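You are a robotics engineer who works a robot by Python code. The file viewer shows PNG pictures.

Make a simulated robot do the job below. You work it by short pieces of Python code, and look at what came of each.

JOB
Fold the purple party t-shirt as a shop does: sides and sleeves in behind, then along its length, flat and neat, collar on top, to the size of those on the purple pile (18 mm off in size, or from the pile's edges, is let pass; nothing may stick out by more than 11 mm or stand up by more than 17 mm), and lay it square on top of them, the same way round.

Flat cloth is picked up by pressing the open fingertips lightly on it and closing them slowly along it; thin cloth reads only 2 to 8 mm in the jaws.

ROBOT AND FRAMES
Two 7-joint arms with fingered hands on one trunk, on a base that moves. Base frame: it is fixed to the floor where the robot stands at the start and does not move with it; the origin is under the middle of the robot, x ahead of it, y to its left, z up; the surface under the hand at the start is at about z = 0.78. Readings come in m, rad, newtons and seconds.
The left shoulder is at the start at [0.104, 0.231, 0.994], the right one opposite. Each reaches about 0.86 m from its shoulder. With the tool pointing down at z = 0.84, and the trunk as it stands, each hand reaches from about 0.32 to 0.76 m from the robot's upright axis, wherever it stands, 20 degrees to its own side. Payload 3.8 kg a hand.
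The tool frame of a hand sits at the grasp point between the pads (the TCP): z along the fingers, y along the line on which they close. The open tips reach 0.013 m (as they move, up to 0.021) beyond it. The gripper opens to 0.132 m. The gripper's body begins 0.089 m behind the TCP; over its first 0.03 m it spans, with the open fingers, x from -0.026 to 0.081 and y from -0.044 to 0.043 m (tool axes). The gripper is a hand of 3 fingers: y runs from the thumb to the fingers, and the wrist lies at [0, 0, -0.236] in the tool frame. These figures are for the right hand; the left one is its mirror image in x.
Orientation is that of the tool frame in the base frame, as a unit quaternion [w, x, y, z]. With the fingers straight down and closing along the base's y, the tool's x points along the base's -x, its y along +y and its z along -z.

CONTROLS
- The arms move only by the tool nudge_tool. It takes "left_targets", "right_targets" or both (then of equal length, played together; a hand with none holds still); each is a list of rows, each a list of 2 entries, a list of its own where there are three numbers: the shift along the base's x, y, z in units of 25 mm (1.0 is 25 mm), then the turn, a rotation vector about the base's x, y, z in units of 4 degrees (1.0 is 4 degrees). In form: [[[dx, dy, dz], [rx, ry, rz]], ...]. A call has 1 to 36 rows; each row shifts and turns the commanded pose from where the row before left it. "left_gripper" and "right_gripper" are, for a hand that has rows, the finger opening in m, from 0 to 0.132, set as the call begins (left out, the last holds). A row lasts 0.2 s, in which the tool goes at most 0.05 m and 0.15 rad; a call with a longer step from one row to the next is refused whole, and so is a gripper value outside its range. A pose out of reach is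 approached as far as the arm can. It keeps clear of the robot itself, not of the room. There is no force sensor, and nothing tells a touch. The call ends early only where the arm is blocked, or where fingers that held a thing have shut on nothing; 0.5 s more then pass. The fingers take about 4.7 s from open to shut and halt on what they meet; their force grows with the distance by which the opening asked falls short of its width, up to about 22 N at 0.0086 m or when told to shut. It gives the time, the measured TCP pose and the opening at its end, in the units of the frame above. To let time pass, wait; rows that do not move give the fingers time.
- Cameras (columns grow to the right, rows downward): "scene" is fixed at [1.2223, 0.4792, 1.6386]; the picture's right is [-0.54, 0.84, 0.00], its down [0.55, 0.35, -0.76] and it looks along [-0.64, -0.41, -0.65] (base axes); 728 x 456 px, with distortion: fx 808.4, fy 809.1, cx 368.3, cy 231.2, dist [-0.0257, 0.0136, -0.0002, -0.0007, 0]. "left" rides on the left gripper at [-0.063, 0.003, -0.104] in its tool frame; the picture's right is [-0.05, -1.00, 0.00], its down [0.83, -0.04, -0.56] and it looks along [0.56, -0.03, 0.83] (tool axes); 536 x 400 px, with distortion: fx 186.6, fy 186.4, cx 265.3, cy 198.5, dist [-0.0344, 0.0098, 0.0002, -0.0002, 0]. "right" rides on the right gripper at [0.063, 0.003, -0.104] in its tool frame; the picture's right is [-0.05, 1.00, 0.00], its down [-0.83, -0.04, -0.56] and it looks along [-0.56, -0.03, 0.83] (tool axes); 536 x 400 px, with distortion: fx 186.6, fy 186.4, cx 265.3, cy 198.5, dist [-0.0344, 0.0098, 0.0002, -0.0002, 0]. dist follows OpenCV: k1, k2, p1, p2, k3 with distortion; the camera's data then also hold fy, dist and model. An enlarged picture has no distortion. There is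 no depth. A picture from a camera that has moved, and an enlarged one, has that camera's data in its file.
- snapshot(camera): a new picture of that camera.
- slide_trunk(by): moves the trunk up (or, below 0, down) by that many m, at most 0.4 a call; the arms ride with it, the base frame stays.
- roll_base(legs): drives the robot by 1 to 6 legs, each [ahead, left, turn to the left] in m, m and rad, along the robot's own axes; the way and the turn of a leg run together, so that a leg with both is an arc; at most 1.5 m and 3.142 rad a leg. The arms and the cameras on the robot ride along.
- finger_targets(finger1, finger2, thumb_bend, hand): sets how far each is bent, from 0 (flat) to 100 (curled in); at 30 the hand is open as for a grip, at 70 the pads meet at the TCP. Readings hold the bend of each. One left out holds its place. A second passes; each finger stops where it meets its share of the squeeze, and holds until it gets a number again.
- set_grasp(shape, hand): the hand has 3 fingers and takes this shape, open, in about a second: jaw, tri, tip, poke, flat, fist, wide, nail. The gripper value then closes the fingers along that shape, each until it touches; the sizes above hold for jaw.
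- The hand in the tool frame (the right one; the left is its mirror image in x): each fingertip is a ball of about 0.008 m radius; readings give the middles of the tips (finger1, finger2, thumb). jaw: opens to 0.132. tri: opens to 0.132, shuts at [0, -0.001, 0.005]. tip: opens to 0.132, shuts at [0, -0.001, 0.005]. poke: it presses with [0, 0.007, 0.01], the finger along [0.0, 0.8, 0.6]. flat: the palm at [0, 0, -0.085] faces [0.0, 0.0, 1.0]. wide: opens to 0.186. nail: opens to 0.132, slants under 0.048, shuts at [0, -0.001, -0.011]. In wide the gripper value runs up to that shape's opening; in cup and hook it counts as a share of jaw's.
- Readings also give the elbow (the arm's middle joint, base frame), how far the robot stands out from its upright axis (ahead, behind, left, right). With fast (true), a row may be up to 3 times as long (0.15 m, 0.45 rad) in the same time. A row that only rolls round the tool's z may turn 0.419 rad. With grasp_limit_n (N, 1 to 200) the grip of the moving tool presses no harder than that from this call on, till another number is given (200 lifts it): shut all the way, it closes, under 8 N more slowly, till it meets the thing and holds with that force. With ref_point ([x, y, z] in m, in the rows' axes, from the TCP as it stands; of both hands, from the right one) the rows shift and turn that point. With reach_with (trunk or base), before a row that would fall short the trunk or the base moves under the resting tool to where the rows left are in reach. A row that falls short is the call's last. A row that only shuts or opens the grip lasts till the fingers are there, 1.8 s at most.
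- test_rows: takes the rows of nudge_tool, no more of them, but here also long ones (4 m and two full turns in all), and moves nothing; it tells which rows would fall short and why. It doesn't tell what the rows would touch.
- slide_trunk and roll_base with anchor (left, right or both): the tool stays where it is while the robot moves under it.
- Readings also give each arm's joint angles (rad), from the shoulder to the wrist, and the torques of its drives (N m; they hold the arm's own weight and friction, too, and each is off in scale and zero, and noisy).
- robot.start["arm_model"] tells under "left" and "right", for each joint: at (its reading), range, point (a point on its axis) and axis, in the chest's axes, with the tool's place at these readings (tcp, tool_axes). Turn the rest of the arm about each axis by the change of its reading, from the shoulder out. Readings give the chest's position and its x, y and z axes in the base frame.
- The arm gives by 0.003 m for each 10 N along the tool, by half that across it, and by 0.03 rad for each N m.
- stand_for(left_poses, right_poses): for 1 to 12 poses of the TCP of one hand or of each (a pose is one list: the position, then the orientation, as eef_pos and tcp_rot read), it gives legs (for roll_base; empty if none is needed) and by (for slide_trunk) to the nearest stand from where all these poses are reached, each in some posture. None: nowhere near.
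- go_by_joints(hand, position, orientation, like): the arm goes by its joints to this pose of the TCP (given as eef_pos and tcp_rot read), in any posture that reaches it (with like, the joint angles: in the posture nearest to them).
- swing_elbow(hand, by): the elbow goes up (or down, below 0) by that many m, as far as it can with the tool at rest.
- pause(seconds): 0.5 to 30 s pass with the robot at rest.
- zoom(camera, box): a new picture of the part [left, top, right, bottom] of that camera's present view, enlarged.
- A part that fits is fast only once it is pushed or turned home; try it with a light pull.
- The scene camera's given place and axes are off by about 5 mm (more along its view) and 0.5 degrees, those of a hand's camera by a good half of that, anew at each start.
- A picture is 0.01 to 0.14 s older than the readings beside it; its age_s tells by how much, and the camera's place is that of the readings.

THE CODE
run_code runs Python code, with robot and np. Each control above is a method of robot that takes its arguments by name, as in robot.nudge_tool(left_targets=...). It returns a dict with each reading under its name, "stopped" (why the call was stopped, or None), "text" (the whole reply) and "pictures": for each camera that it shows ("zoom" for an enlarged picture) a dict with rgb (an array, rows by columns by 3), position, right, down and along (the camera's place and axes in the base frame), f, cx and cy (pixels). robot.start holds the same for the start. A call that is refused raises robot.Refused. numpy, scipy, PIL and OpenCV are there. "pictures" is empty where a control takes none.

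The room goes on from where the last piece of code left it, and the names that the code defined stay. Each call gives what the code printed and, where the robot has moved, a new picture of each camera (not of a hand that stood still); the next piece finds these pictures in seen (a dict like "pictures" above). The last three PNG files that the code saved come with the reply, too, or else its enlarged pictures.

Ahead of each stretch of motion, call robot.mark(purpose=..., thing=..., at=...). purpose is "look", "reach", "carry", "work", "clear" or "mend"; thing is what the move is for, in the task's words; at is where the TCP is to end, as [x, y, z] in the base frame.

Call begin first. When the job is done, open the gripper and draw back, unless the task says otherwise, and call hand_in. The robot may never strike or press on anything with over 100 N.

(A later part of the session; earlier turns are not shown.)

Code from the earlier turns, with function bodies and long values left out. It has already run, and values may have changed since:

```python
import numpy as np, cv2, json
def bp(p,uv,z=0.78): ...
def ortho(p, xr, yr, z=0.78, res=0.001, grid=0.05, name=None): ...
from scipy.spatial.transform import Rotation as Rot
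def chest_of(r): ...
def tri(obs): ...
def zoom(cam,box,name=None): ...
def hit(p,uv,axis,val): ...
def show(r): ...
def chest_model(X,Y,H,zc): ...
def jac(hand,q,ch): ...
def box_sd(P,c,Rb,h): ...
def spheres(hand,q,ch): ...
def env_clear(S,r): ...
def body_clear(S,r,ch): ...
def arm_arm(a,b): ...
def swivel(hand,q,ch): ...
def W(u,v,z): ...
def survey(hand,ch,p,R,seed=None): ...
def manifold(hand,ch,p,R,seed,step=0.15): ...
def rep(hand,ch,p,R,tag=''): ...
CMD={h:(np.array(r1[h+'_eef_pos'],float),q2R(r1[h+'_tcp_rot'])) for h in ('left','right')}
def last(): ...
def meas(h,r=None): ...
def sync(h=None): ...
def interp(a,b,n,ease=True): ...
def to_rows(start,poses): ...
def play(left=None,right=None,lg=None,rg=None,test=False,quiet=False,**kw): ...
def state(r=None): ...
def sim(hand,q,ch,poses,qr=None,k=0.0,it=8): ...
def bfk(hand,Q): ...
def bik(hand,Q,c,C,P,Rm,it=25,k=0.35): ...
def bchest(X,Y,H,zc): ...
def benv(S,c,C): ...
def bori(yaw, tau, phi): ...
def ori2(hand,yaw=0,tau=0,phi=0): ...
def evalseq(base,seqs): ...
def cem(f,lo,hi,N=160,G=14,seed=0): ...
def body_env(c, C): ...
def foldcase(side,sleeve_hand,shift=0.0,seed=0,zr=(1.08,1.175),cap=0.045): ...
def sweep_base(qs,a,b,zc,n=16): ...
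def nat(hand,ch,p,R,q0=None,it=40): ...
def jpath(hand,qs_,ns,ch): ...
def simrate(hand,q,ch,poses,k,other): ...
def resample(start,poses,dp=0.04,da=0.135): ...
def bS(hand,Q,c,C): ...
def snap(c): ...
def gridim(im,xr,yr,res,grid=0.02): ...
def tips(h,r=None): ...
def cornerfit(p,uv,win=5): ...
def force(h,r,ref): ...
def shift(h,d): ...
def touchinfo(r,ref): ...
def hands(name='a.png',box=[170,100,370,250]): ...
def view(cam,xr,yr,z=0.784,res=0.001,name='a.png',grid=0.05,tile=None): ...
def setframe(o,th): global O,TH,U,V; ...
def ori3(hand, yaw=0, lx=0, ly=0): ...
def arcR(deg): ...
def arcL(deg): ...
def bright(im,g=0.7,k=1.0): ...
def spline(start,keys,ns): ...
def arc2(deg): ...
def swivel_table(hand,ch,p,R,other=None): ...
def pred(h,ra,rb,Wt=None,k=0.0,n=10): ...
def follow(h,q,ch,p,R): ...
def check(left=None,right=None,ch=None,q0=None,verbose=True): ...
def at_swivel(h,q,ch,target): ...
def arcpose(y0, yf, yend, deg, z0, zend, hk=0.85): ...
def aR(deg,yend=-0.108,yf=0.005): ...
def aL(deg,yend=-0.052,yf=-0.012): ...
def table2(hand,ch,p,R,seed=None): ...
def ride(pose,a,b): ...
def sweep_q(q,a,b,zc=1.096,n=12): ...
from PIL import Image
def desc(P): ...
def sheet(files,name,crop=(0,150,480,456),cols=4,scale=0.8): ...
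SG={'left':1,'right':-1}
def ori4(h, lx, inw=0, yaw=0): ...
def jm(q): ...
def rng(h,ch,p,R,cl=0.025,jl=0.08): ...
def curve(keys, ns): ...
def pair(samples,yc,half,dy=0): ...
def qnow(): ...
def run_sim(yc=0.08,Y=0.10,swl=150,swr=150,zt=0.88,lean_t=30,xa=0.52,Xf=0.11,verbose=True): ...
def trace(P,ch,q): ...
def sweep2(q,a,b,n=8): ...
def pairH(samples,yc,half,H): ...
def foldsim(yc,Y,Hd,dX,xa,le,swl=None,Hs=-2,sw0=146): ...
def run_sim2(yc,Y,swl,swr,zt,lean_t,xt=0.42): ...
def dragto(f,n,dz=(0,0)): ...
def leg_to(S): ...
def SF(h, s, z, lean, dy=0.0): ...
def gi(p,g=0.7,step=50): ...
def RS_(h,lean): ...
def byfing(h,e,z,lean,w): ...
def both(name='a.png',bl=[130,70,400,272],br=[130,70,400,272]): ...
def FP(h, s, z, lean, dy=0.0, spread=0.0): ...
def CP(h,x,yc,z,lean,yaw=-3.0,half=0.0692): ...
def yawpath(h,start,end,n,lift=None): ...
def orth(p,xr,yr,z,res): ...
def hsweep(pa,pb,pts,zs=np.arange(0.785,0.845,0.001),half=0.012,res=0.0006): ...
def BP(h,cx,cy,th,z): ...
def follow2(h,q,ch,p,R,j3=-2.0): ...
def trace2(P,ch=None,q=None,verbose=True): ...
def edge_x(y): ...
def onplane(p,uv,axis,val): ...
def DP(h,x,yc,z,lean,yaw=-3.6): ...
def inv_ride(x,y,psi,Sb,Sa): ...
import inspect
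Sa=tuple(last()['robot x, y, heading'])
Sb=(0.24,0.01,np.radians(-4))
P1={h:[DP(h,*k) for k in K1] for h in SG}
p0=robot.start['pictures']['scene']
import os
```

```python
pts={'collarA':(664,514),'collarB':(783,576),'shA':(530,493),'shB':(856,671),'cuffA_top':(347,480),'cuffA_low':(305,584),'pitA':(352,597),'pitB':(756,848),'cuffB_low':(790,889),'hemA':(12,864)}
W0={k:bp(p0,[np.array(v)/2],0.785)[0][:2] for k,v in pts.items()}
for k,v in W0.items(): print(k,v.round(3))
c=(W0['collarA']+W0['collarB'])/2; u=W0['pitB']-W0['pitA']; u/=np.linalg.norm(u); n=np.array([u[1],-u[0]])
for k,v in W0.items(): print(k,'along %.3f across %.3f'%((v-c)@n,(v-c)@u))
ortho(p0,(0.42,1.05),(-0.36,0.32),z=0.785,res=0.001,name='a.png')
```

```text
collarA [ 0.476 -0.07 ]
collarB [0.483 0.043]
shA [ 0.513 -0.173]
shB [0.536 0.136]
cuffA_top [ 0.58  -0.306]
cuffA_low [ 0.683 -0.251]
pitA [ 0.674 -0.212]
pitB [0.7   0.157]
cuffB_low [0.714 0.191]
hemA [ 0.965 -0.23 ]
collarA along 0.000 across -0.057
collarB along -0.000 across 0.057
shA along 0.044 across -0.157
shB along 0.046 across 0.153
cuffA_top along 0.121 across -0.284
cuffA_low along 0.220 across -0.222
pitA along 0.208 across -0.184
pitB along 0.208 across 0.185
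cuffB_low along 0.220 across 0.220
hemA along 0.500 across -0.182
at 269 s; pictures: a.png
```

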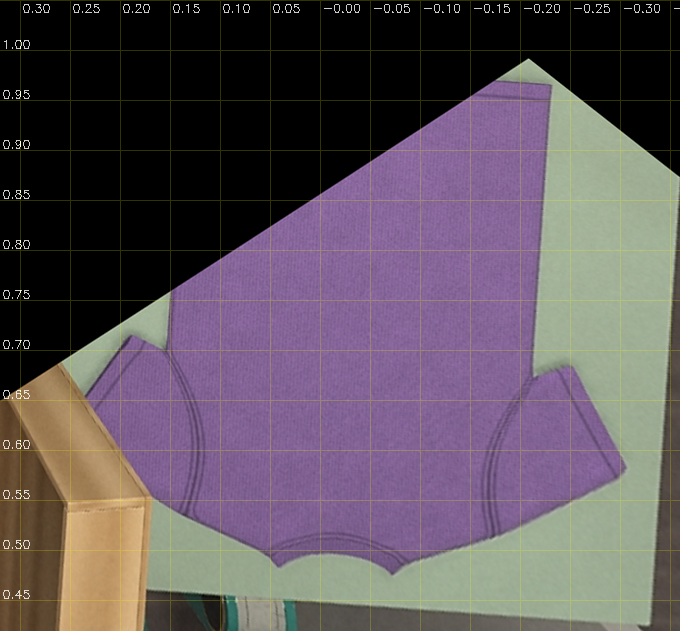

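```python
def simpath(P,ch,q,j3=True):
    q=dict(q); w={'left':(9,''),'right':(9,'')}; b=9; em={'left':0,'right':0}; aa=9; j7=0
    n=len(P.get('left') or P.get('right'))
    for i in range(n):
        S={}
        for h in SG:
            if P.get(h):
                q[h],e=(follow2 if j3 else follow)(h,q[h],ch,*P[h][i]); em[h]=max(em[h],round(float(e),4))
            S[h]=spheres(h,q[h],ch); c_=env_clear(*S[h]); w[h]=min(w[h],(c_[0],c_[1]+'@%d'%i)); b=min(b,body_clear(*S[h],ch))
        aa=min(aa,arm_arm(S['left'],S['right'])); j7=max(j7,abs(q['right'][6]))
    return q,dict(L=w['left'],R=w['right'],body=b,aa=aa,em=em,j7=round(float(j7),2))
q0=qnow()
import itertools,time
t0=time.time()
for S_,psi,xc in [((0.24,0.02,-4),-94,0.76),((0.31,0.0,-4),-94,0.76),((0.31,0.02,-10),-94,0.76),((0.31,0.04,-10),-96,0.76),((0.31,-0.03,0),-90,0.76),((0.15,0.04,-8),-94,0.76)]:
    S2=(S_[0],S_[1],np.radians(S_[2])); ch=chest_model(*S2,1.097)
    cur=ride((np.array([0.526,0.174,1.025]),Rot.from_euler('z',-90.7,degrees=True)),Sa,S2); c0=(*cur[0],0,cur[1].as_euler('ZYX',degrees=True)[0])
    Ka=curve([c0,(xc+0.02,0.22,1.135,-20,psi)],[8]); Kb=curve([(xc+0.02,0.22,1.135,-20,psi),(xc,0.03,0.96,-15,psi),(xc-0.01,-0.12,0.818,-15,psi)],[8,7])
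    qa,ia=simpath({h:[DP(h,*k) for k in Ka] for h in SG},ch,q0); qb,ib=simpath({h:[DP(h,*k) for k in Kb] for h in SG},ch,qa)
    print(S_,psi,'\n  up',ia,'\n  lay',ib)
print(time.time()-t0)
```

```text
(0.24, 0.02, -4) -94 
  up {'L': (0.027, 'lid2@0'), 'R': (0.032, 'lever0@0'), 'body': 0.06, 'aa': -0.035, 'em': {'left': 0, 'right': 0}, 'j7': 2.88} 
  lay {'L': (0.044, 'lid2@4'), 'R': (0.026, 'lever0@13'), 'body': 0.033, 'aa': -0.021, 'em': {'left': 0.0504, 'right': 0}, 'j7': 2.96}
(0.31, 0.0, -4) -94 
  up {'L': (0.022, 'lidhandle3@0'), 'R': (0.049, 'lever0@0'), 'body': 0.062, 'aa': 0.002, 'em': {'left': 0, 'right': 0}, 'j7': 3.0} 
  lay {'L': (0.025, 'lid0@12'), 'R': (0.05, 'lever0@0'), 'body': 0.048, 'aa': 0.016, 'em': {'left': 0, 'right': 0.0067}, 'j7': 3.0}
(0.31, 0.02, -10) -94 
  up {'L': (0.007, 'lid0@0'), 'R': (0.042, 'lever0@0'), 'body': 0.051, 'aa': 0.015, 'em': {'left': 0, 'right': 0}, 'j7': 2.94} 
  lay {'L': (0.005, 'lid0@12'), 'R': (0.04, 'lever0@14'), 'body': 0.068, 'aa': 0.025, 'em': {'left': 0, 'right': 0}, 'j7': 3.0}
(0.31, 0.04, -10) -96 
  up {'L': (-0.009, 'lid0@0'), 'R': (0.054, 'lever0@0'), 'body': 0.063, 'aa': 0.015, 'em': {'left': 0, 'right': 0}, 'j7': 2.98} 
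  lay {'L': (-0.012, 'lid0@14'), 'R': (0.052, 'lever0@14'), 'body': 0.051, 'aa': 0.026, 'em': {'left': 0, 'right': 0}, 'j7': 3.0}
(0.31, -0.03, 0) -90 
  up {'L': (0.037, 'lidhandle4@0'), 'R': (0.041, 'door0@0'), 'body': 0.062, 'aa': -0.005, 'em': {'left': 0, 'right': 0}, 'j7': 2.96} 
  lay {'L': (0.051, 'lid1@1'), 'R': (0.041, 'door0@0'), 'body': 0.049, 'aa': 0.009, 'em': {'left': 0, 'right': 0.0121}, 'j7': 3.0}
(0.15, 0.04, -8) -94 
  up {'L': (0.052, 'lid3@0'), 'R': (0.04, 'lever0@0'), 'body': 0.023, 'aa': -0.074, 'em': {'left': 0.0444, 'right': 0.0359}, 'j7': 2.85} 
  lay {'L': (0.069, 'lid3@0'), 'R': (0.029, 'lever0@14'), 'body': -0.012, 'aa': -0.077, 'em': {'left': 0.1221, 'right': 0.1533}, 'j7': 2.3}
0.9188385009765625
at 269 s; pictures: none, as the robot has not moved
```

```python
def fullsim(S_,pre,psi,lean0,lean1,xe=0.775,y0=0.235,y1=-0.11):
    S2=(S_[0],S_[1],np.radians(S_[2])); ch=chest_model(*S2,1.097)
    K0=curve([(0.5254,0.1742,1.025,0,-90.69),pre],[6]); P0={h:[DP(h,*k) for k in K0] for h in SG}
    qp,i0=simpath(P0,chest_of(last()),q0); sw=sweep2(qp,Sa,S2)
    cur=ride((np.array(pre[:3]),Rot.from_euler('z',pre[4],degrees=True)),Sa,S2); c0=(*cur[0],pre[3],cur[1].as_euler('ZYX',degrees=True)[0])
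    x0=xe+0.063*(y0-y1)
    Ka=curve([c0,(x0,y0,1.14,lean0,psi)],[6]); Kb=curve([(x0,y0,1.14,lean0,psi),((x0+xe)/2,(y0+y1)/2,0.975,lean1,psi),(xe,y1,0.818,lean1,psi)],[8,8])
    qa,ia=simpath({h:[DP(h,*k) for k in Ka] for h in SG},ch,qp); qb,ib=simpath({h:[DP(h,*k) for k in Kb] for h in SG},ch,qa)
    print(S_,psi,lean0,lean1,'after roll',np.round(c0,3),'\n  pre',i0,'\n  roll',sw,'\n  up',ia,'\n  lay',ib,qb['left'].round(2),qb['right'].round(2))
for S_,psi,l0,l1 in [((0.31,0.0,-4),-93,-10,-10),((0.31,0.0,-5),-93,-20,-5),((0.31,0.0,-6),-93.6,-15,-12),((0.30,0.005,-6),-93.6,-15,-15),((0.31,0.0,-6),-93.6,-15,-25)]:
    fullsim(S_,(0.52,0.20,1.14,-10,-88),psi,l0,l1)
```

```text
(0.31, 0.0, -4) -93 -10 -10 after roll [  0.838   0.116   1.14  -10.    -91.312] 
  pre {'L': (0.072, 'lid18@1'), 'R': (0.076, 'lever0@0'), 'body': 0.09, 'aa': -0.017, 'em': {'left': 0, 'right': 0}, 'j7': 2.87} 
  roll {'left': (0.029, 'lid0'), 'right': (0.029, 'lever0')} 
  up {'L': (0.03, 'lid0@0'), 'R': (0.05, 'lever0@0'), 'body': 0.006, 'aa': -0.014, 'em': {'left': 0, 'right': 0}, 'j7': 2.83} 
  lay {'L': (0.024, 'lid0@15'), 'R': (0.049, 'lever0@10'), 'body': 0.034, 'aa': 0.002, 'em': {'left': 0, 'right': 0}, 'j7': 3.0} [ 2.22  0.15 -1.95  0.83 -1.06  1.35 -0.54] [ 2.6   0.79 -2.42  2.2  -1.28  0.42  3.  ]
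(0.31, 0.0, -5) -93 -20 -5 after roll [  0.84    0.107   1.14  -10.    -92.312] 
  pre {'L': (0.072, 'lid18@1'), 'R': (0.076, 'lever0@0'), 'body': 0.09, 'aa': -0.017, 'em': {'left': 0, 'right': 0}, 'j7': 2.87} 
  roll {'left': (0.028, 'lid0'), 'right': (0.029, 'lever0')} 
  up {'L': (0.029, 'lid0@0'), 'R': (0.047, 'lever0@0'), 'body': 0.043, 'aa': -0.014, 'em': {'left': 0, 'right': 0}, 'j7': 2.9} 
  lay {'L': (0.023, 'lid0@15'), 'R': (0.046, 'lever0@10'), 'body': 0.054, 'aa': 0.004, 'em': {'left': 0, 'right': 0}, 'j7': 3.0} [ 2.22  0.26 -1.93  0.98 -1.07  1.25 -0.49] [ 2.62  0.71 -2.39  2.16 -1.22  0.49  3.  ]
(0.31, 0.0, -6) -93.6 -15 -12 after roll [  0.842   0.098   1.14  -10.    -93.312] 
  pre {'L': (0.072, 'lid18@1'), 'R': (0.076, 'lever0@0'), 'body': 0.09, 'aa': -0.017, 'em': {'left': 0, 'right': 0}, 'j7': 2.87} 
  roll {'left': (0.027, 'lid0'), 'right': (0.028, 'lever0')} 
  up {'L': (0.028, 'lid0@0'), 'R': (0.044, 'lever0@0'), 'body': 0.018, 'aa': -0.013, 'em': {'left': 0, 'right': 0}, 'j7': 2.85} 
  lay {'L': (0.023, 'lid0@13'), 'R': (0.043, 'lever0@10'), 'body': 0.04, 'aa': 0.004, 'em': {'left': 0, 'right': 0}, 'j7': 3.0} [ 2.21  0.18 -1.95  0.86 -1.09  1.38 -0.51] [ 2.54  0.83 -2.33  2.18 -1.32  0.47  3.  ]
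(0.3, 0.005, -6) -93.6 -15 -15 after roll [  0.832   0.103   1.14  -10.    -93.312] 
  pre {'L': (0.072, 'lid18@1'), 'R': (0.076, 'lever0@0'), 'body': 0.09, 'aa': -0.017, 'em': {'left': 0, 'right': 0}, 'j7': 2.87} 
  roll {'left': (0.029, 'lid0'), 'right': (0.028, 'lever0')} 
  up {'L': (0.03, 'lid0@0'), 'R': (0.04, 'lever0@0'), 'body': 0.018, 'aa': -0.014, 'em': {'left': 0, 'right': 0}, 'j7': 2.83} 
  lay {'L': (0.024, 'lid0@15'), 'R': (0.036, 'lever0@15'), 'body': 0.043, 'aa': 0.001, 'em': {'left': 0, 'right': 0}, 'j7': 3.0} [ 2.18  0.07 -1.96  0.65 -1.09  1.47 -0.6 ] [ 2.24  1.04 -1.98  2.17 -1.48  0.73  3.  ]
(0.31, 0.0, -6) -93.6 -15 -25 after roll [  0.842   0.098   1.14  -10.    -93.312] 
  pre {'L': (0.072, 'lid18@1'), 'R': (0.076, 'lever0@0'), 'body': 0.09, 'aa': -0.017, 'em': {'left': 0, 'right': 0}, 'j7': 2.87} 
  roll {'left': (0.027, 'lid0'), 'right': (0.028, 'lever0')} 
  up {'L': (0.028, 'lid0@0'), 'R': (0.044, 'lever0@0'), 'body': 0.018, 'aa': -0.013, 'em': {'left': 0, 'right': 0}, 'j7': 2.85} 
  lay {'L': (0.022, 'lid0@14'), 'R': (0.039, 'lever0@15'), 'body': 0.011, 'aa': 0.004, 'em': {'left': 0, 'right': 0}, 'j7': 3.0} [ 2.1  -0.16 -2.    0.26 -1.17  1.69 -0.72] [ 2.16  1.15 -1.98  2.23 -1.51  0.58  2.93]
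at 269 s; pictures: none, as the robot has not moved
```

```python
Sb=(0.31,0.0,np.radians(-5))
sw=sweep2(qnow(),Sa,Sb,n=16); print(sw)
ch=chest_model(*Sb,1.097); print(body_env(ch[0][None] if False else ch[0],ch[1]).round(3) if False else '')
assert min(sw['left'][0],sw['right'][0])>0.02
lg_=leg_to(Sb); print(lg_)
r=robot.roll_base(legs=[lg_]); show(r); print(r['text'][:200]); sync(); state()
```

```text
{'left': (0.023, 'lidhandle3'), 'right': (0.026, 'lever0')}

[0.3128507168676009, -0.038138202860465535, -0.07526646259971648]
stopped None t 271.6
left [0.9338, 0.0646, 1.0232] [-0.001, 0.049, 0.999, 0.001] open 0.009 bend [63.0, 63.0, 70.0] elbow [0.7109, 0.264, 1.2469]
   q [2.381, 0.827, -1.751, 1.112, -1.065, 1.569, -0.85] tau [16.52, 2.34, 4.92, -4.1, -0.08, 0.13, 0.03]
right [0.7679, 0.0806, 1.0237] [-0.002, 0.049, 0.999, -0.002] open 0.0082 bend [64.0, 64.0, 70.0] elbow [0.6431, -0.19, 1.2841]
   q [2.587, 0.408, -1.679, 1.3, -0.908, 1.433, 2.887] tau [16.1, 7.05, 4.99, -3.63, 0.16, 0.05, -0.01]
robot x, y, heading [0.321, -0.0001, -0.099]; stands out [0.7, 0.28, 0.38, 0.3]; chest position [0.3518, -0.0036, 1.0962]; chest axes [[0.9062, -0.0903, -0.413], [0.0992, 0.9951, 0.0], [0.411, -0.041, 0.9107]]; trunk travel left (down, up) [-0.396, 0.086]; 
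t: 271.6
left_eef_pos: [0.9338, 0.0646, 1.0232]
left_tcp_rot: [-0.001, 0.049, 0.999, 0.001]
left_opening: 0.009
left_shape: jaw
left_bend: [63.0, 63.0, 70.0]
left_fingertips: [[-0.0123, 0.0201, 0.0047
left sw 115 (0.022, 'lid0') body 0.159 err mm [0. 0. 0.] deg [0. 0. 0.]
right sw 126 (0.047, 'lever0') body 0.088 err mm [0. 0. 0.] deg [0. 0. 0.]
arm-arm 0.011
at 272 s; pictures: scene, right, left
```

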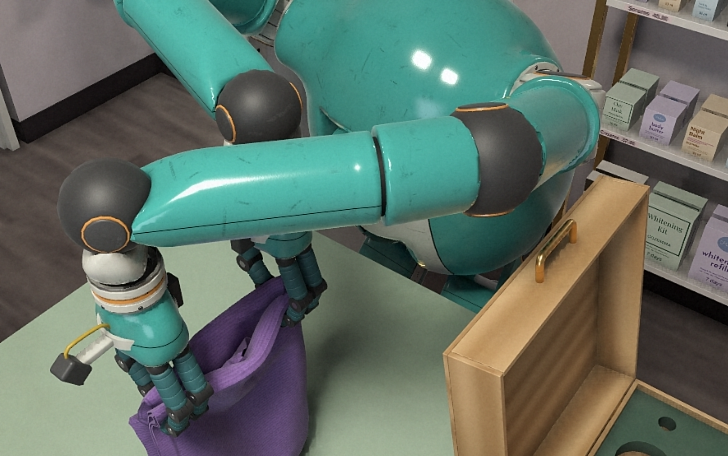

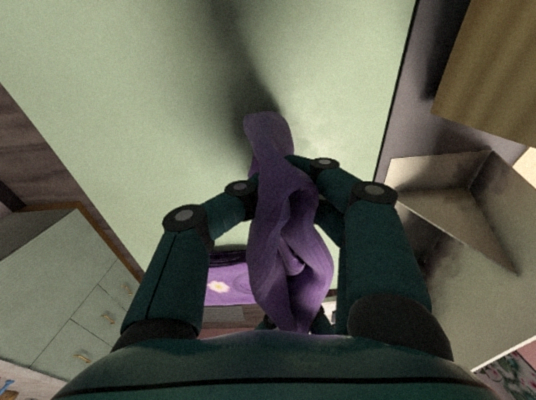

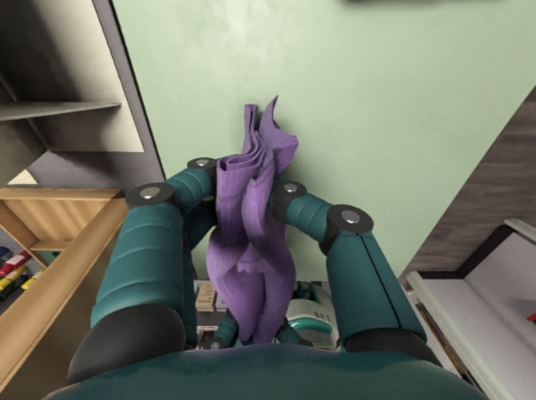

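```python
ch=chest_of(last()); q0=qnow()
pc=(meas('left')[0]+meas('right')[0])/2; d=meas('left')[0]-meas('right')[0]; psi0=np.degrees(np.arctan2(-d[0],d[1])); print(pc,psi0,np.linalg.norm(d))
def DP2(h,x,yc,z,lean,psi,dr=0):
    p,R=DP(h,x,yc,z,lean,psi)
    if h=='right': R=ori4(h,lean,0,psi+dr)
    return p,R
for top,l0,l1,dr in [((0.80,0.235,1.135),-20,-10,6),((0.80,0.235,1.135),-25,-15,8)]:
    Ka=curve([(*pc,0,psi0,0),(0.825,0.165,1.075,l0*0.65,-94,0),(*top,l0,-93.6,0)],[5,5])
    Kb=curve([(*top,l0,-93.6,0),(0.79,0.06,0.97,l1,-93.6,dr/2),(0.778,-0.11,0.818,l1,-93.6,dr)],[9,9])
    Pa={h:[DP2(h,*k) for k in Ka] for h in SG}; Pb={h:[DP2(h,*k) for k in Kb] for h in SG}
    qa,ia=simpath(Pa,ch,q0); qb,ib=simpath(Pb,ch,qa); print(ia,'\n',ib,qb['left'].round(2),qb['right'].round(2))
    qa,ia=simpath(Pa,ch,q0,False); qb,ib=simpath(Pb,ch,qa,False); print(ia,'\n',ib,qb['left'].round(2),qb['right'].round(2))
    t=robot.test_rows(left_targets=to_rows(CMD['left'],Pa['left']+Pb['left']),right_targets=to_rows(CMD['right'],Pa['right']+Pb['right'])); print(t['text'])
```

```text
[0.85085 0.0726  1.02345] -95.50877600253176 0.16667051328894375
{'L': (0.022, 'lid0@0'), 'R': (0.047, 'lever0@0'), 'body': 0.041, 'aa': -0.005, 'em': {'left': 0, 'right': 0}, 'j7': 2.92} 
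 {'L': (0.02, 'lid0@16'), 'R': (0.044, 'lever0@17'), 'body': 0.054, 'aa': 0.005, 'em': {'left': 0, 'right': 0}, 'j7': 3.0} [ 2.22  0.2  -1.95  0.91 -1.07  1.34 -0.5 ] [ 2.28  0.97 -2.    2.18 -1.47  0.8   2.97]
{'L': (0.022, 'lid0@0'), 'R': (0.047, 'lever0@0'), 'body': 0.041, 'aa': -0.005, 'em': {'left': 0, 'right': 0}, 'j7': 2.92} 
 {'L': (0.02, 'lid0@17'), 'R': (0.045, 'lever0@15'), 'body': 0.054, 'aa': 0.005, 'em': {'left': 0, 'right': 0}, 'j7': 3.0} [ 2.25  0.19 -2.01  0.91 -1.01  1.31 -0.52] [ 2.37  0.93 -2.1   2.17 -1.42  0.72  2.96]
every row is in reach
left fingertips at the last pose, as now bent (base frame): [[0.874, -0.095, 0.817], [0.85, -0.093, 0.817], [0.861, -0.114, 0.818]]
right fingertips at the last pose, as now bent (base frame): [[0.681, -0.087, 0.817], [0.705, -0.085, 0.818], [0.694, -0.106, 0.815]]
{'L': (0.022, 'lid0@0'), 'R': (0.047, 'lever0@0'), 'body': 0.057, 'aa': -0.004, 'em': {'left': 0, 'right': 0}, 'j7': 2.95} 
 {'L': (0.02, 'lid0@16'), 'R': (0.044, 'lever0@16'), 'body': 0.059, 'aa': 0.005, 'em': {'left': 0, 'right': 0}, 'j7': 3.0} [ 2.2   0.12 -1.95  0.78 -1.1   1.44 -0.53] [ 2.24  1.03 -1.98  2.18 -1.45  0.74  2.86]
{'L': (0.022, 'lid0@0'), 'R': (0.047, 'lever0@0'), 'body': 0.057, 'aa': -0.004, 'em': {'left': 0, 'right': 0}, 'j7': 2.95} 
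 {'L': (0.02, 'lid0@17'), 'R': (0.044, 'lever0@16'), 'body': 0.054, 'aa': 0.005, 'em': {'left': 0, 'right': 0}, 'j7': 3.0} [ 2.25  0.1  -2.07  0.78 -0.97  1.39 -0.56] [ 2.26  1.03 -2.    2.18 -1.44  0.73  2.86]
every row is in reach
left fingertips at the last pose, as now bent (base frame): [[0.874, -0.095, 0.819], [0.85, -0.093, 0.819], [0.861, -0.114, 0.818]]
right fingertips at the last pose, as now bent (base frame): [[0.68, -0.087, 0.818], [0.704, -0.085, 0.82], [0.694, -0.106, 0.815]]
at 273 s; pictures: scene
```

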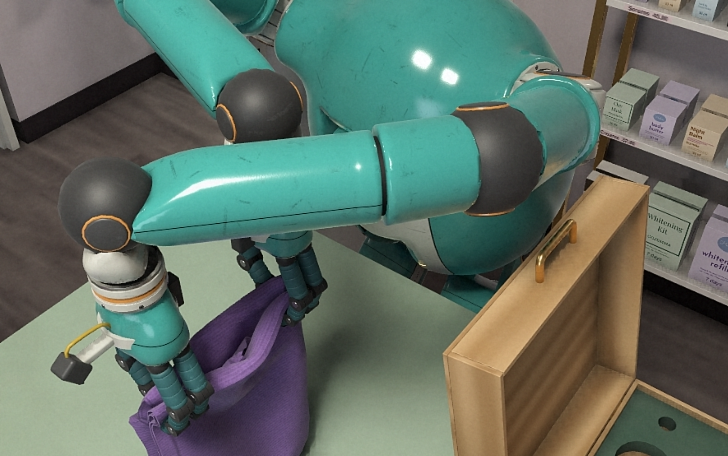

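```python
def aa_detail(q,ch):
    A=spheres('left',q['left'],ch); B=spheres('right',q['right'],ch)
    D=np.linalg.norm(A[0][:,None]-B[0][None],axis=-1)-A[1][:,None]-B[1][None]; i,j=np.unravel_index(D.argmin(),D.shape); return round(float(D[i,j]),3),int(i),int(j)
def DP3(h,x,yc,z,lean,psi,dr=0,il=0,ir=0):
    p,R=DP(h,x,yc,z,lean,psi)
    return p,(ori4(h,lean,ir,psi+dr) if h=='right' else ori4(h,lean,il,psi))
for il,ir,zm,ym in [(0,0,1.075,0.165),(0,0,1.055,0.18),(6,6,1.06,0.175),(0,8,1.06,0.175),(8,0,1.06,0.175)]:
    Ka=curve([(*pc,0,psi0,0,0,0),(0.82,ym,zm,-16,-94,0,il*0.8,ir*0.8),(0.80,0.235,1.135,-24,-93.6,0,il,ir)],[5,5])
    Pa={h:[DP3(h,*k) for k in Ka] for h in SG}; q=dict(q0); o=[]
    for i in range(10):
        for h in SG: q[h],e=follow2(h,q[h],ch,*Pa[h][i])
        o.append(aa_detail(q,ch))
    print(il,ir,o); print(simpath(Pa,ch,q0)[1])
```

```text
0 0 [(0.015, 10, 13), (0.017, 10, 13), (0.019, 10, 13), (0.02, 10, 13), (0.018, 10, 14), (0.016, 10, 14), (0.011, 9, 14), (0.007, 9, 14), (0.001, 9, 14), (-0.005, 9, 14)]
{'L': (0.022, 'lid0@0'), 'R': (0.047, 'lever0@0'), 'body': 0.054, 'aa': -0.005, 'em': {'left': 0, 'right': 0}, 'j7': 2.96}
0 0 [(0.015, 10, 13), (0.017, 10, 13), (0.019, 10, 13), (0.019, 10, 13), (0.02, 10, 13), (0.019, 10, 14), (0.016, 10, 14), (0.01, 9, 14), (0.004, 9, 14), (-0.005, 9, 14)]
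{'L': (0.02, 'lidhandle3@1'), 'R': (0.047, 'lever0@0'), 'body': 0.054, 'aa': -0.005, 'em': {'left': 0, 'right': 0}, 'j7': 2.97}
6 6 [(0.02, 9, 13), (0.025, 9, 13), (0.027, 9, 14), (0.028, 9, 14), (0.026, 9, 14), (0.024, 9, 14), (0.021, 9, 14), (0.012, 8, 14), (0.002, 8, 14), (-0.007, 8, 14)]
{'L': (0.022, 'lid0@0'), 'R': (0.047, 'lever0@0'), 'body': 0.054, 'aa': -0.007, 'em': {'left': 0, 'right': 0}, 'j7': 3.0}
0 8 [(0.02, 10, 13), (0.027, 10, 13), (0.031, 9, 14), (0.031, 9, 14), (0.03, 9, 14), (0.029, 9, 14), (0.025, 9, 14), (0.021, 9, 14), (0.015, 9, 14), (0.006, 9, 14)]
{'L': (0.022, 'lid0@0'), 'R': (0.047, 'lever0@0'), 'body': 0.053, 'aa': 0.006, 'em': {'left': 0, 'right': 0}, 'j7': 3.0}
8 0 [(0.017, 10, 13), (0.02, 9, 13), (0.021, 9, 14), (0.02, 9, 14), (0.017, 9, 14), (0.014, 9, 14), (0.008, 9, 14), (0.003, 9, 14), (-0.006, 8, 14), (-0.018, 8, 14)]
{'L': (0.022, 'lid0@0'), 'R': (0.047, 'lever0@0'), 'body': 0.054, 'aa': -0.018, 'em': {'left': 0, 'right': 0}, 'j7': 2.96}
at 273 s; pictures: none, as the robot has not moved
```

```python
Ka=curve([(*pc,0,psi0,0,0,0),(0.825,0.175,1.06,-14,-94,0,-3,6),(0.805,0.235,1.13,-20,-93.6,2,-4,8)],[5,5])
Pa={h:[DP3(h,*k) for k in Ka] for h in SG}
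qa,ia=simpath(Pa,ch,q0); print(ia); print(simpath(Pa,ch,q0,False)[1])
t=robot.test_rows(left_targets=to_rows(CMD['left'],Pa['left']),right_targets=to_rows(CMD['right'],Pa['right'])); print(t['text'])
assert ia['aa']>0.004 and ia['L'][0]>0.015 and 'every row' in t['text']
r=play(Pa['left'],Pa['right']); state()
```

```text
{'L': (0.02, 'lidhandle3@1'), 'R': (0.047, 'lever0@0'), 'body': 0.044, 'aa': 0.008, 'em': {'left': 0, 'right': 0}, 'j7': 3.0}
{'L': (0.02, 'lidhandle3@1'), 'R': (0.047, 'lever0@0'), 'body': 0.044, 'aa': 0.008, 'em': {'left': 0, 'right': 0}, 'j7': 3.0}
every row is in reach
left fingertips at the last pose, as now bent (base frame): [[0.901, 0.249, 1.134], [0.878, 0.252, 1.133], [0.888, 0.231, 1.13]]
right fingertips at the last pose, as now bent (base frame): [[0.71, 0.26, 1.131], [0.734, 0.259, 1.135], [0.721, 0.239, 1.127]]
stopped None t 275.1
left [0.8879, 0.2307, 1.131] [0.04, 0.038, 0.983, 0.174] open 0.0088 bend [63.0, 63.0, 70.0] elbow [0.648, 0.3489, 1.3049]
   q [2.648, 1.131, -1.871, 1.398, -1.269, 1.854, -0.89] tau [13.29, -0.72, 4.86, -4.32, -0.34, 0.32, 0.0]
right [0.7204, 0.2404, 1.1304] [0.071, 0.027, 0.982, 0.173] open 0.0082 bend [64.0, 64.0, 70.0] elbow [0.5949, -0.122, 1.3201]
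   q [2.782, 0.234, -1.545, 1.105, -0.846, 1.23, 2.969] tau [13.17, 9.88, 4.03, -3.65, -0.07, -0.44, -0.01]
robot x, y, heading [0.3213, -0.0002, -0.099]; stands out [0.62, 0.28, 0.46, 0.31]; chest position [0.3513, -0.0036, 1.096]; chest axes [[0.9063, -0.0903, -0.4128], [0.0992, 0.9951, 0.0], [0.4107, -0.041, 0.9108]]; trunk travel left (down, up) [-0.396, 0.086]; 
left sw 114 (0.023, 'lid1') body 0.187 err mm [-0.6  1.   1. ] deg [ 0.2 -0.  -0.1]
right sw 130 (0.047, 'lever0') body 0.045 err mm [-1.1  0.1  0.4] deg [ 0.1  0.  -0.1]
arm-arm 0.01
at 275 s; pictures: scene, right, left
```

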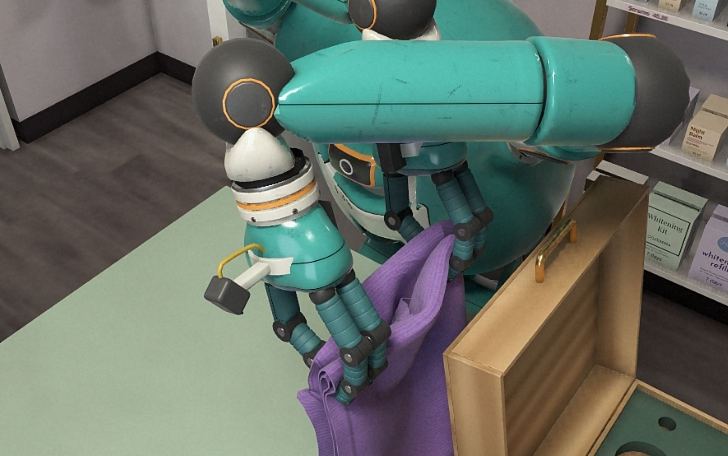

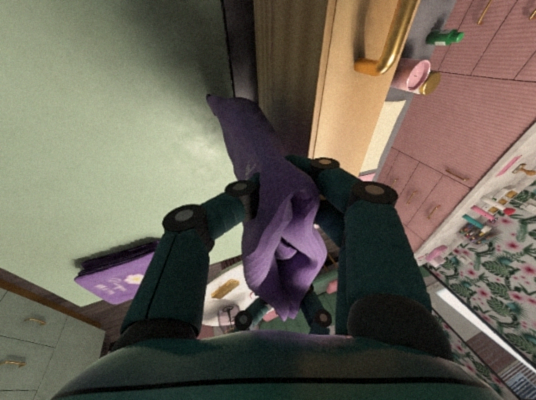

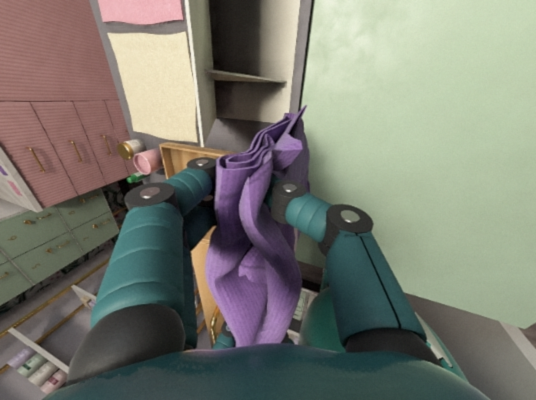

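```python
zr=zoom('right',[160,50,320,170]); zl=zoom('left',[220,70,380,220])
Image.fromarray(gi(zr,0.6)).save('a.png'); Image.fromarray(gi(zl,0.7)).save('b.png')
sr=snap('right'); print(sr['position'], bp(sr,[(208,97)],0.785), bp(sr,[(208,97)],0.80), bp(sr,[(208,97)],0.83))
```

```text
[0.6427 0.2135 1.2207] [[0.73408937 0.24409466 0.785     ]] [[0.73094308 0.24304137 0.8       ]] [[0.72465049 0.24093478 0.83      ]]
at 278 s; pictures: a.png, b.png
```

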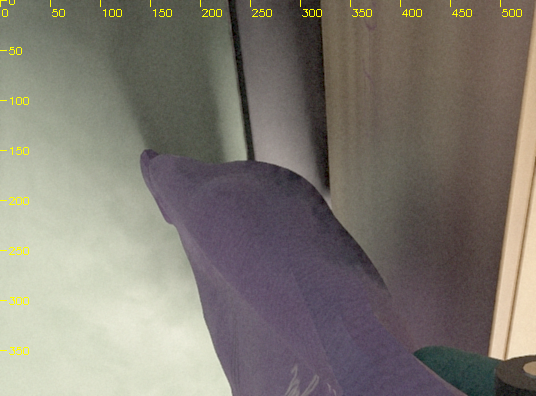

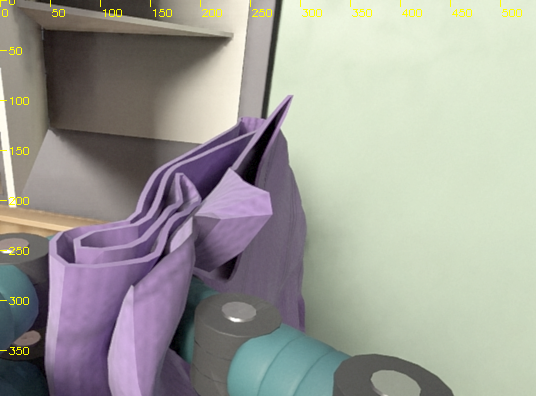

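```python
q0=qnow(); ch=chest_of(last())
Kb=curve([(0.805,0.235,1.13,-20,-93.6,2,-4,8),(0.802,0.185,1.102,-19,-93.6,3,-3,7),(0.792,0.055,0.975,-16,-93.6,6,0,3),(0.78,-0.11,0.82,-16,-93.6,8,0,0)],[4,9,11])
Pb={h:[DP3(h,*k) for k in Kb] for h in SG}
qb,ib=simpath(Pb,ch,q0); print(ib,qb); print(simpath(Pb,ch,q0,False)[1])
t=robot.test_rows(left_targets=to_rows(CMD['left'],Pb['left']),right_targets=to_rows(CMD['right'],Pb['right'])); print(t['text'])
assert ib['aa']>0.004 and ib['L'][0]>0.015 and 'every row' in t['text']
r=play(Pb['left'],Pb['right']); state()
```

```text
{'L': (0.02, 'lid0@22'), 'R': (0.043, 'lever0@23'), 'body': 0.053, 'aa': 0.012, 'em': {'left': 0, 'right': 0}, 'j7': 3.0} {'left': array([ 2.19449041,  0.09888145, -1.93612141,  0.7306428 , -1.11874234,  1.47625499, -0.54491454]), 'right': array([ 2.24238025,  1.04436198, -1.98652771,  2.17565724, -1.42084546,  0.7264996 ,  2.82831511])}
{'L': (0.02, 'lid0@22'), 'R': (0.044, 'lever0@21'), 'body': 0.053, 'aa': 0.012, 'em': {'left': 0, 'right': 0}, 'j7': 3.0}
every row is in reach
left fingertips at the last pose, as now bent (base frame): [[0.876, -0.094, 0.822], [0.852, -0.093, 0.822], [0.863, -0.113, 0.82]]
right fingertips at the last pose, as now bent (base frame): [[0.682, -0.087, 0.821], [0.706, -0.085, 0.822], [0.696, -0.106, 0.818]]
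stopped None t 282.9
left [0.8625, -0.1144, 0.8202] [0.006, 0.031, 0.99, 0.14] open 0.0088 bend [63.0, 63.0, 70.0] elbow [0.702, 0.064, 1.1219]
   q [2.164, 0.119, -1.841, 0.752, -1.223, 1.511, -0.517] tau [17.07, 4.25, 3.54, -3.48, -0.17, 0.17, 0.09]
right [0.6958, -0.1047, 0.8201] [-0.003, -0.036, 0.989, 0.141] open 0.0082 bend [64.0, 64.0, 70.0] elbow [0.6299, -0.406, 1.2179]
   q [2.29, 1.033, -2.044, 2.183, -1.408, 0.681, 2.829] tau [13.63, 3.31, 5.06, -0.08, 0.16, -0.07, 0.0]
robot x, y, heading [0.3213, -0.0001, -0.099]; stands out [0.64, 0.28, 0.31, 0.45]; chest position [0.3516, -0.0031, 1.0957]; chest axes [[0.9058, -0.0903, -0.4139], [0.0991, 0.9951, -0.0002], [0.4119, -0.0408, 0.9103]]; trunk travel left (down, up) [-0.396, 0.086]; 
left sw 122 (0.019, 'lid0') body 0.059 err mm [-1.   0.9  0.2] deg [ 0.1 -0.2 -0. ]
right sw 124 (0.044, 'lever0') body 0.142 err mm [-0.7  0.   0.1] deg [ 0.2 -0.2 -0.3]
arm-arm 0.046
at 283 s; pictures: scene, right, left
```

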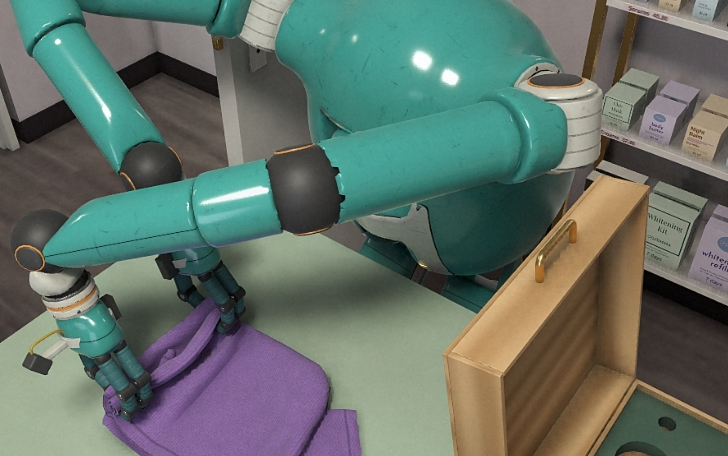

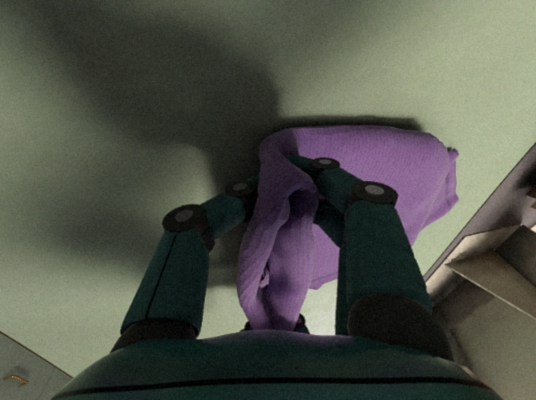

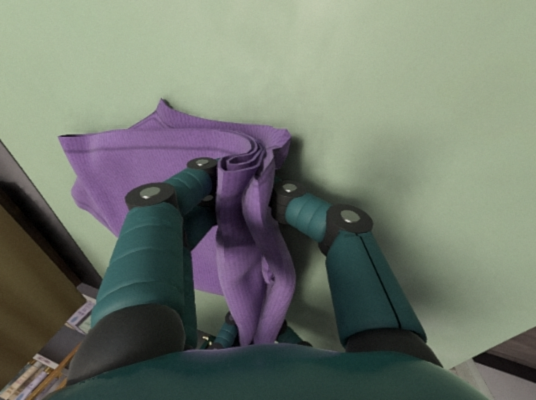

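```python
zoom('scene',[70,256,390,456],'a.png'); zl=zoom('left',[40,60,320,270]); zr=zoom('right',[200,90,480,300])
Image.fromarray(np.hstack([gi(zl,0.8),gi(zr,0.6)])).save('b.png')
_=view('scene',(0.6,0.95),(-0.2,0.3),z=0.79,res=0.0005,name='c.png')
```

```text
at 283 s; pictures: a.png, b.png, c.png
```

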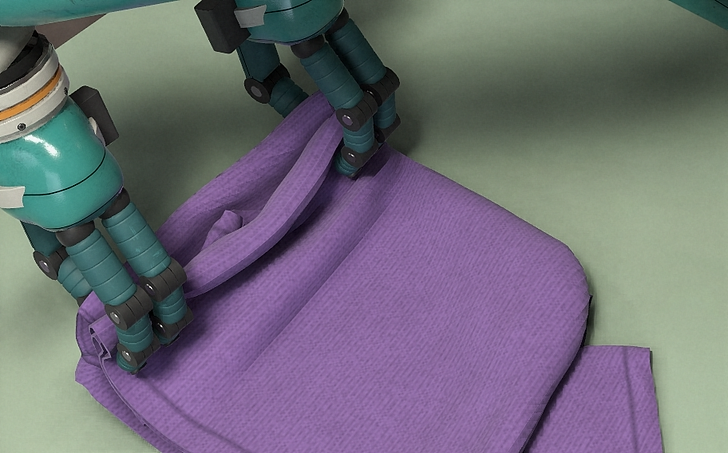

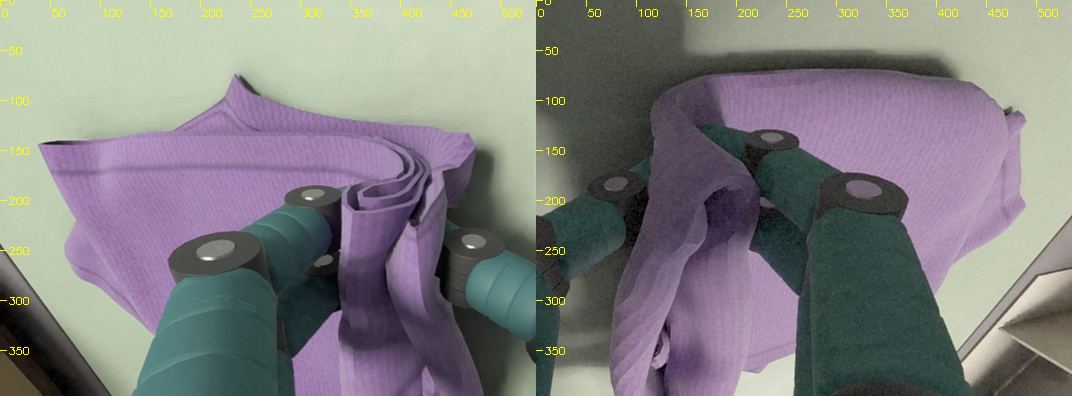

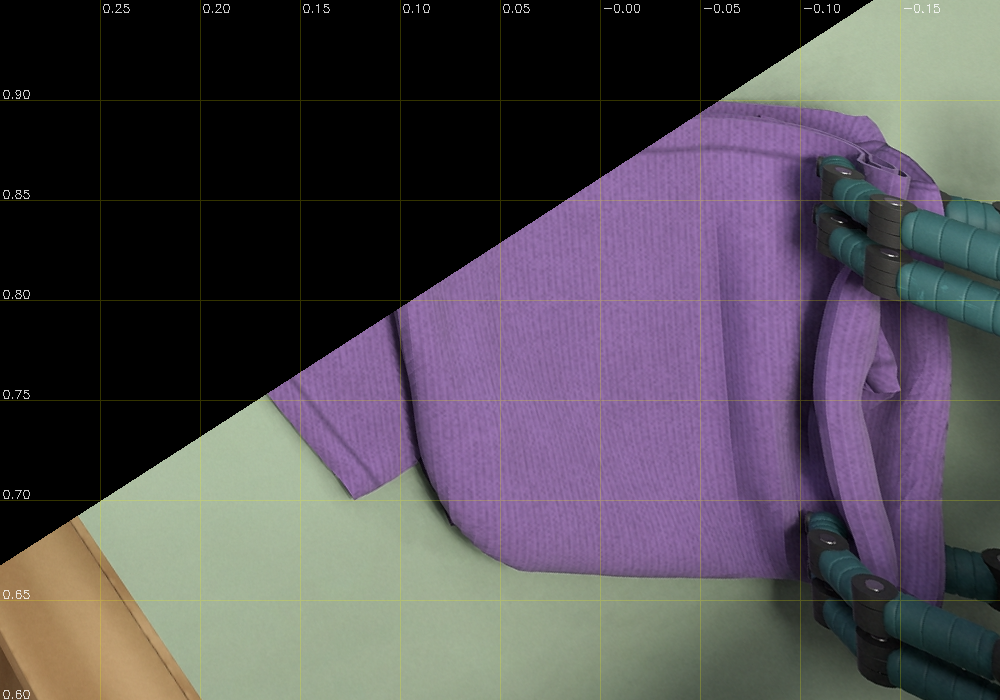

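```python
q0=qnow(); ch=chest_of(last())
Kc=curve([(0.78,-0.11,0.82,-16,-93.6,8,0,0),(0.778,-0.14,0.821,-11,-93.6,10,0,0),(0.776,-0.175,0.824,-4,-93.6,14,0,0),(0.775,-0.195,0.87,4,-93.6,20,0,0)],[4,5,4])
Pc={h:[DP3(h,*k) for k in Kc] for h in SG}
qc,ic=simpath(Pc,ch,q0); print(ic,qc)
t=robot.test_rows(left_targets=to_rows(CMD['left'],Pc['left']),right_targets=to_rows(CMD['right'],Pc['right'])); print(t['text'])
assert ic['aa']>0.004 and ic['L'][0]>0.015 and ic['R'][0]>0.015 and 'every row' in t['text']
robot.mark(purpose='mend',thing='purple party t-shirt',at=[0.775,-0.195,0.87])
r=play(Pc['left'],Pc['right'],lg=0.06,rg=0.06); state()
```

```text
{'L': (0.019, 'lid0@0'), 'R': (0.044, 'lever0@0'), 'body': 0.045, 'aa': 0.043, 'em': {'left': 0, 'right': 0}, 'j7': 2.82} {'left': array([ 2.20402493,  0.14873984, -1.67464267,  0.73768993, -1.13807664,  1.35070313, -0.53856355]), 'right': array([ 2.39612826,  1.13498399, -1.97370256,  2.25393756, -1.41268406,  1.12114237,  2.6565603 ])}
every row is in reach
left fingertips at the last pose, as now bent (base frame): [[0.871, -0.18, 0.864], [0.847, -0.179, 0.864], [0.858, -0.198, 0.869]]
right fingertips at the last pose, as now bent (base frame): [[0.674, -0.176, 0.864], [0.697, -0.168, 0.865], [0.691, -0.192, 0.867]]
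stopped None t 286.1
left [0.858, -0.2005, 0.8704] [0.0, 0.03, 0.999, -0.035] open 0.0598 bend [52.0, 52.0, 52.0] elbow [0.7021, 0.068, 1.1419]
   q [2.197, 0.152, -1.665, 0.745, -1.15, 1.349, -0.529] tau [16.87, 3.82, 3.99, -3.44, -0.08, 0.01, 0.03]
right [0.6908, -0.1901, 0.8704] [0.005, -0.143, 0.989, -0.035] open 0.0596 bend [52.0, 52.0, 52.0] elbow [0.6, -0.4101, 1.2689]
   q [2.496, 1.093, -2.101, 2.253, -1.377, 1.028, 2.641] tau [13.54, 1.15, 4.42, -1.63, 0.11, 0.21, -0.08]
robot x, y, heading [0.3213, -0.0002, -0.099]; stands out [0.65, 0.28, 0.31, 0.46]; chest position [0.3512, -0.0037, 1.097]; chest axes [[0.9069, -0.0904, -0.4115], [0.0992, 0.9951, 0.0001], [0.4095, -0.0409, 0.9114]]; trunk travel left (down, up) [-0.396, 0.086]; 
left sw 114 (0.02, 'lid0') body 0.063 err mm [-0.5 -0.2  0.4] deg [-0.  -0.1  0.2]
right sw 127 (0.046, 'lever0') body 0.153 err mm [-0.7 -0.4  0.4] deg [-0.1 -0.   0.1]
arm-arm 0.058
at 286 s; pictures: scene, right, left
```

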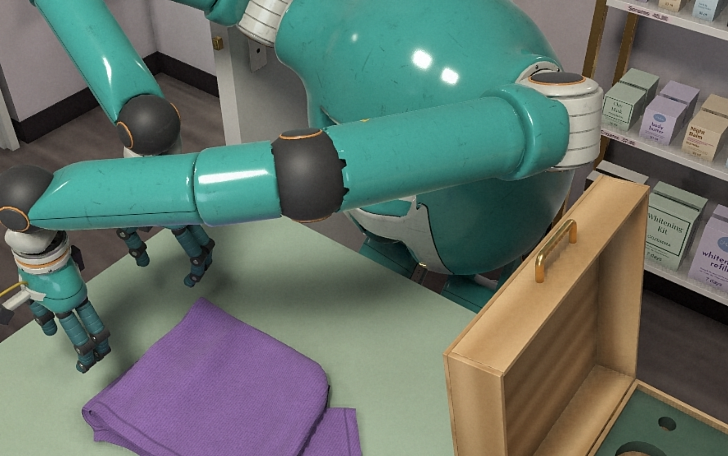

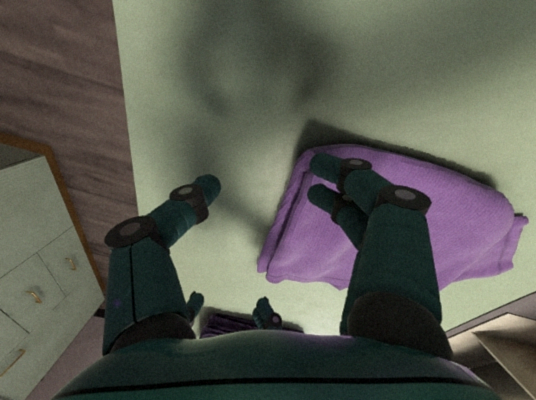

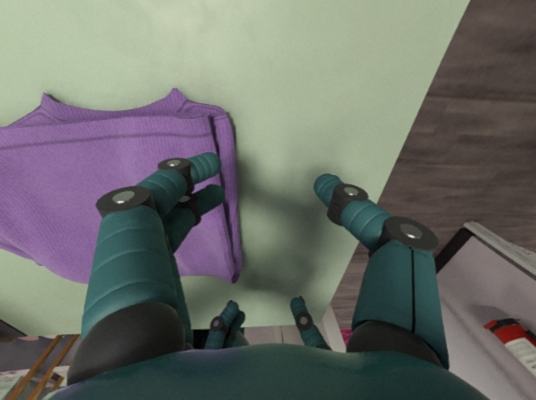

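```python
print(last()['t']); state()
ZL=zoom('left',[130,70,270,175]); ZR=zoom('right',[230,210,350,300]); ZS=zoom('scene',[70,370,190,445])
Image.fromarray(np.hstack([gi(ZL,0.8),gi(ZR,0.7)])).save('a.png'); Image.fromarray(gi(ZS,0.9)).save('b.png')
_=view('left',(0.62,0.98),(-0.25,0.22),z=0.795,res=0.0005,name='c.png')
```

```text
286.1
left sw 114 (0.02, 'lid0') body 0.063 err mm [-0.5 -0.2  0.4] deg [-0.  -0.1  0.2]
right sw 127 (0.046, 'lever0') body 0.153 err mm [-0.7 -0.4  0.4] deg [-0.1 -0.   0.1]
arm-arm 0.058
at 286 s; pictures: a.png, b.png, c.png
```

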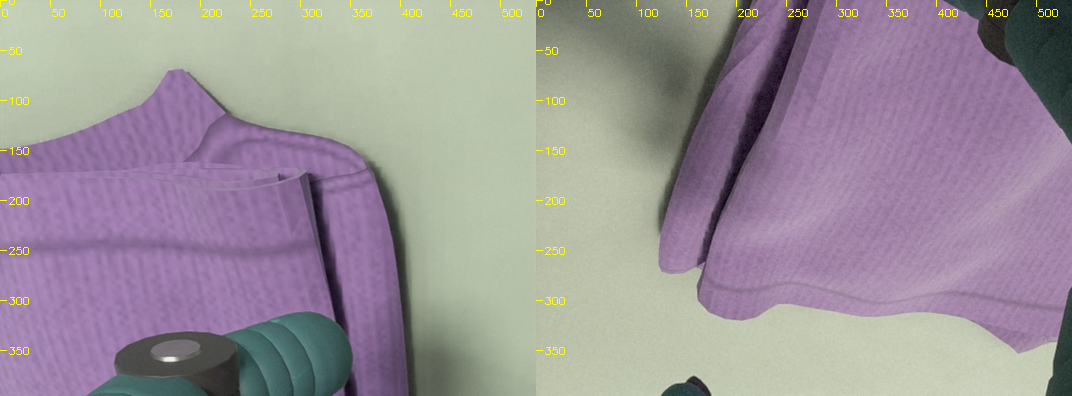

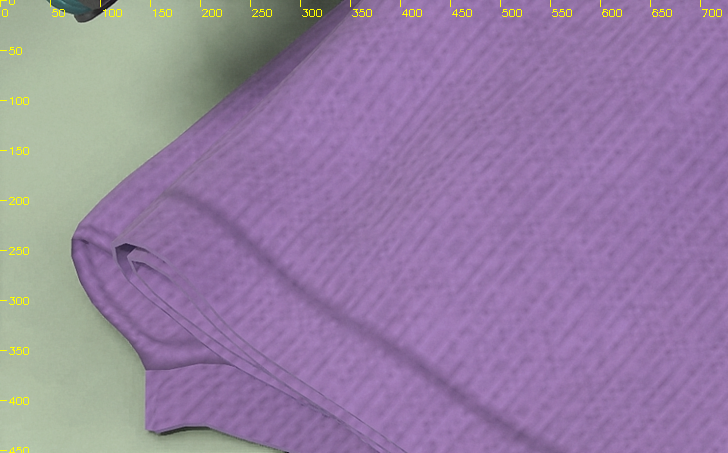

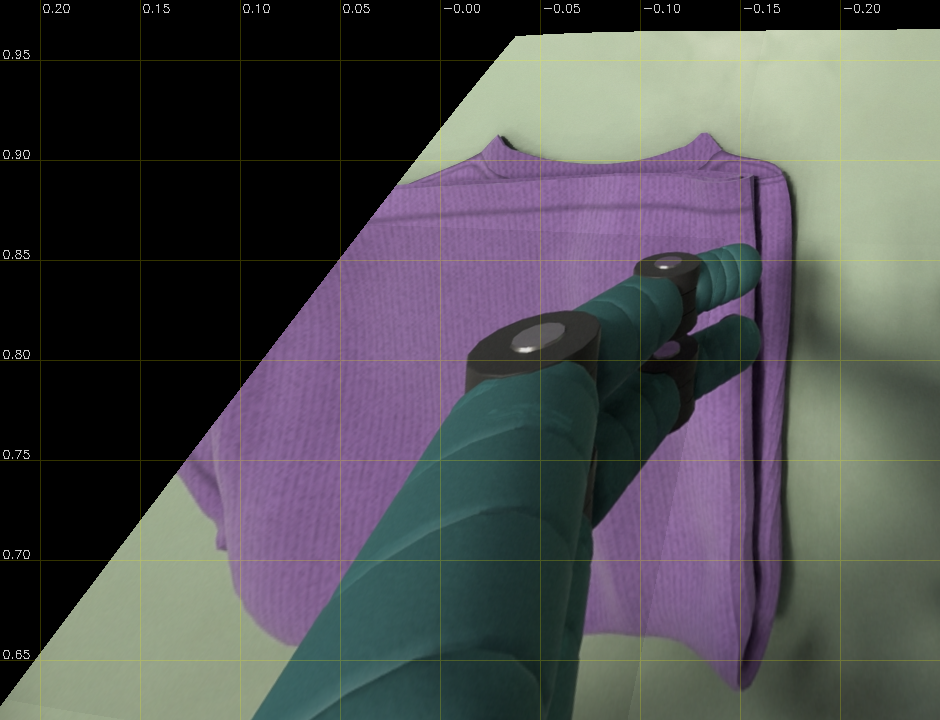

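```python
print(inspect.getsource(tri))
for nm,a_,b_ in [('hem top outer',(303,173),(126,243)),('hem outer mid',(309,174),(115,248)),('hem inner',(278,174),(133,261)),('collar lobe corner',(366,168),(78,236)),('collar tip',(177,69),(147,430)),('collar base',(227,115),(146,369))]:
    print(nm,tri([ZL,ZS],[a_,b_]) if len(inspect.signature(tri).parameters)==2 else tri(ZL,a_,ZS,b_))
print(ZL['position'],ZR['position'])
```

```text
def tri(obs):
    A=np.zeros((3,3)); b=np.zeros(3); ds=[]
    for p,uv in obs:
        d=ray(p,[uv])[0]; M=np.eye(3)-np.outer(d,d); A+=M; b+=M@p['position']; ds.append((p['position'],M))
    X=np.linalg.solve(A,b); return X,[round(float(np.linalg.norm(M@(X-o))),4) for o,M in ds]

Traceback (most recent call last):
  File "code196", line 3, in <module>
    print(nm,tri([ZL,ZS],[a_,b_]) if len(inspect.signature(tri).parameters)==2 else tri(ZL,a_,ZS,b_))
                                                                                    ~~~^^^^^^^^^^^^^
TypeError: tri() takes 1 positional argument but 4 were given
at 286 s; pictures: none, as the robot has not moved
```

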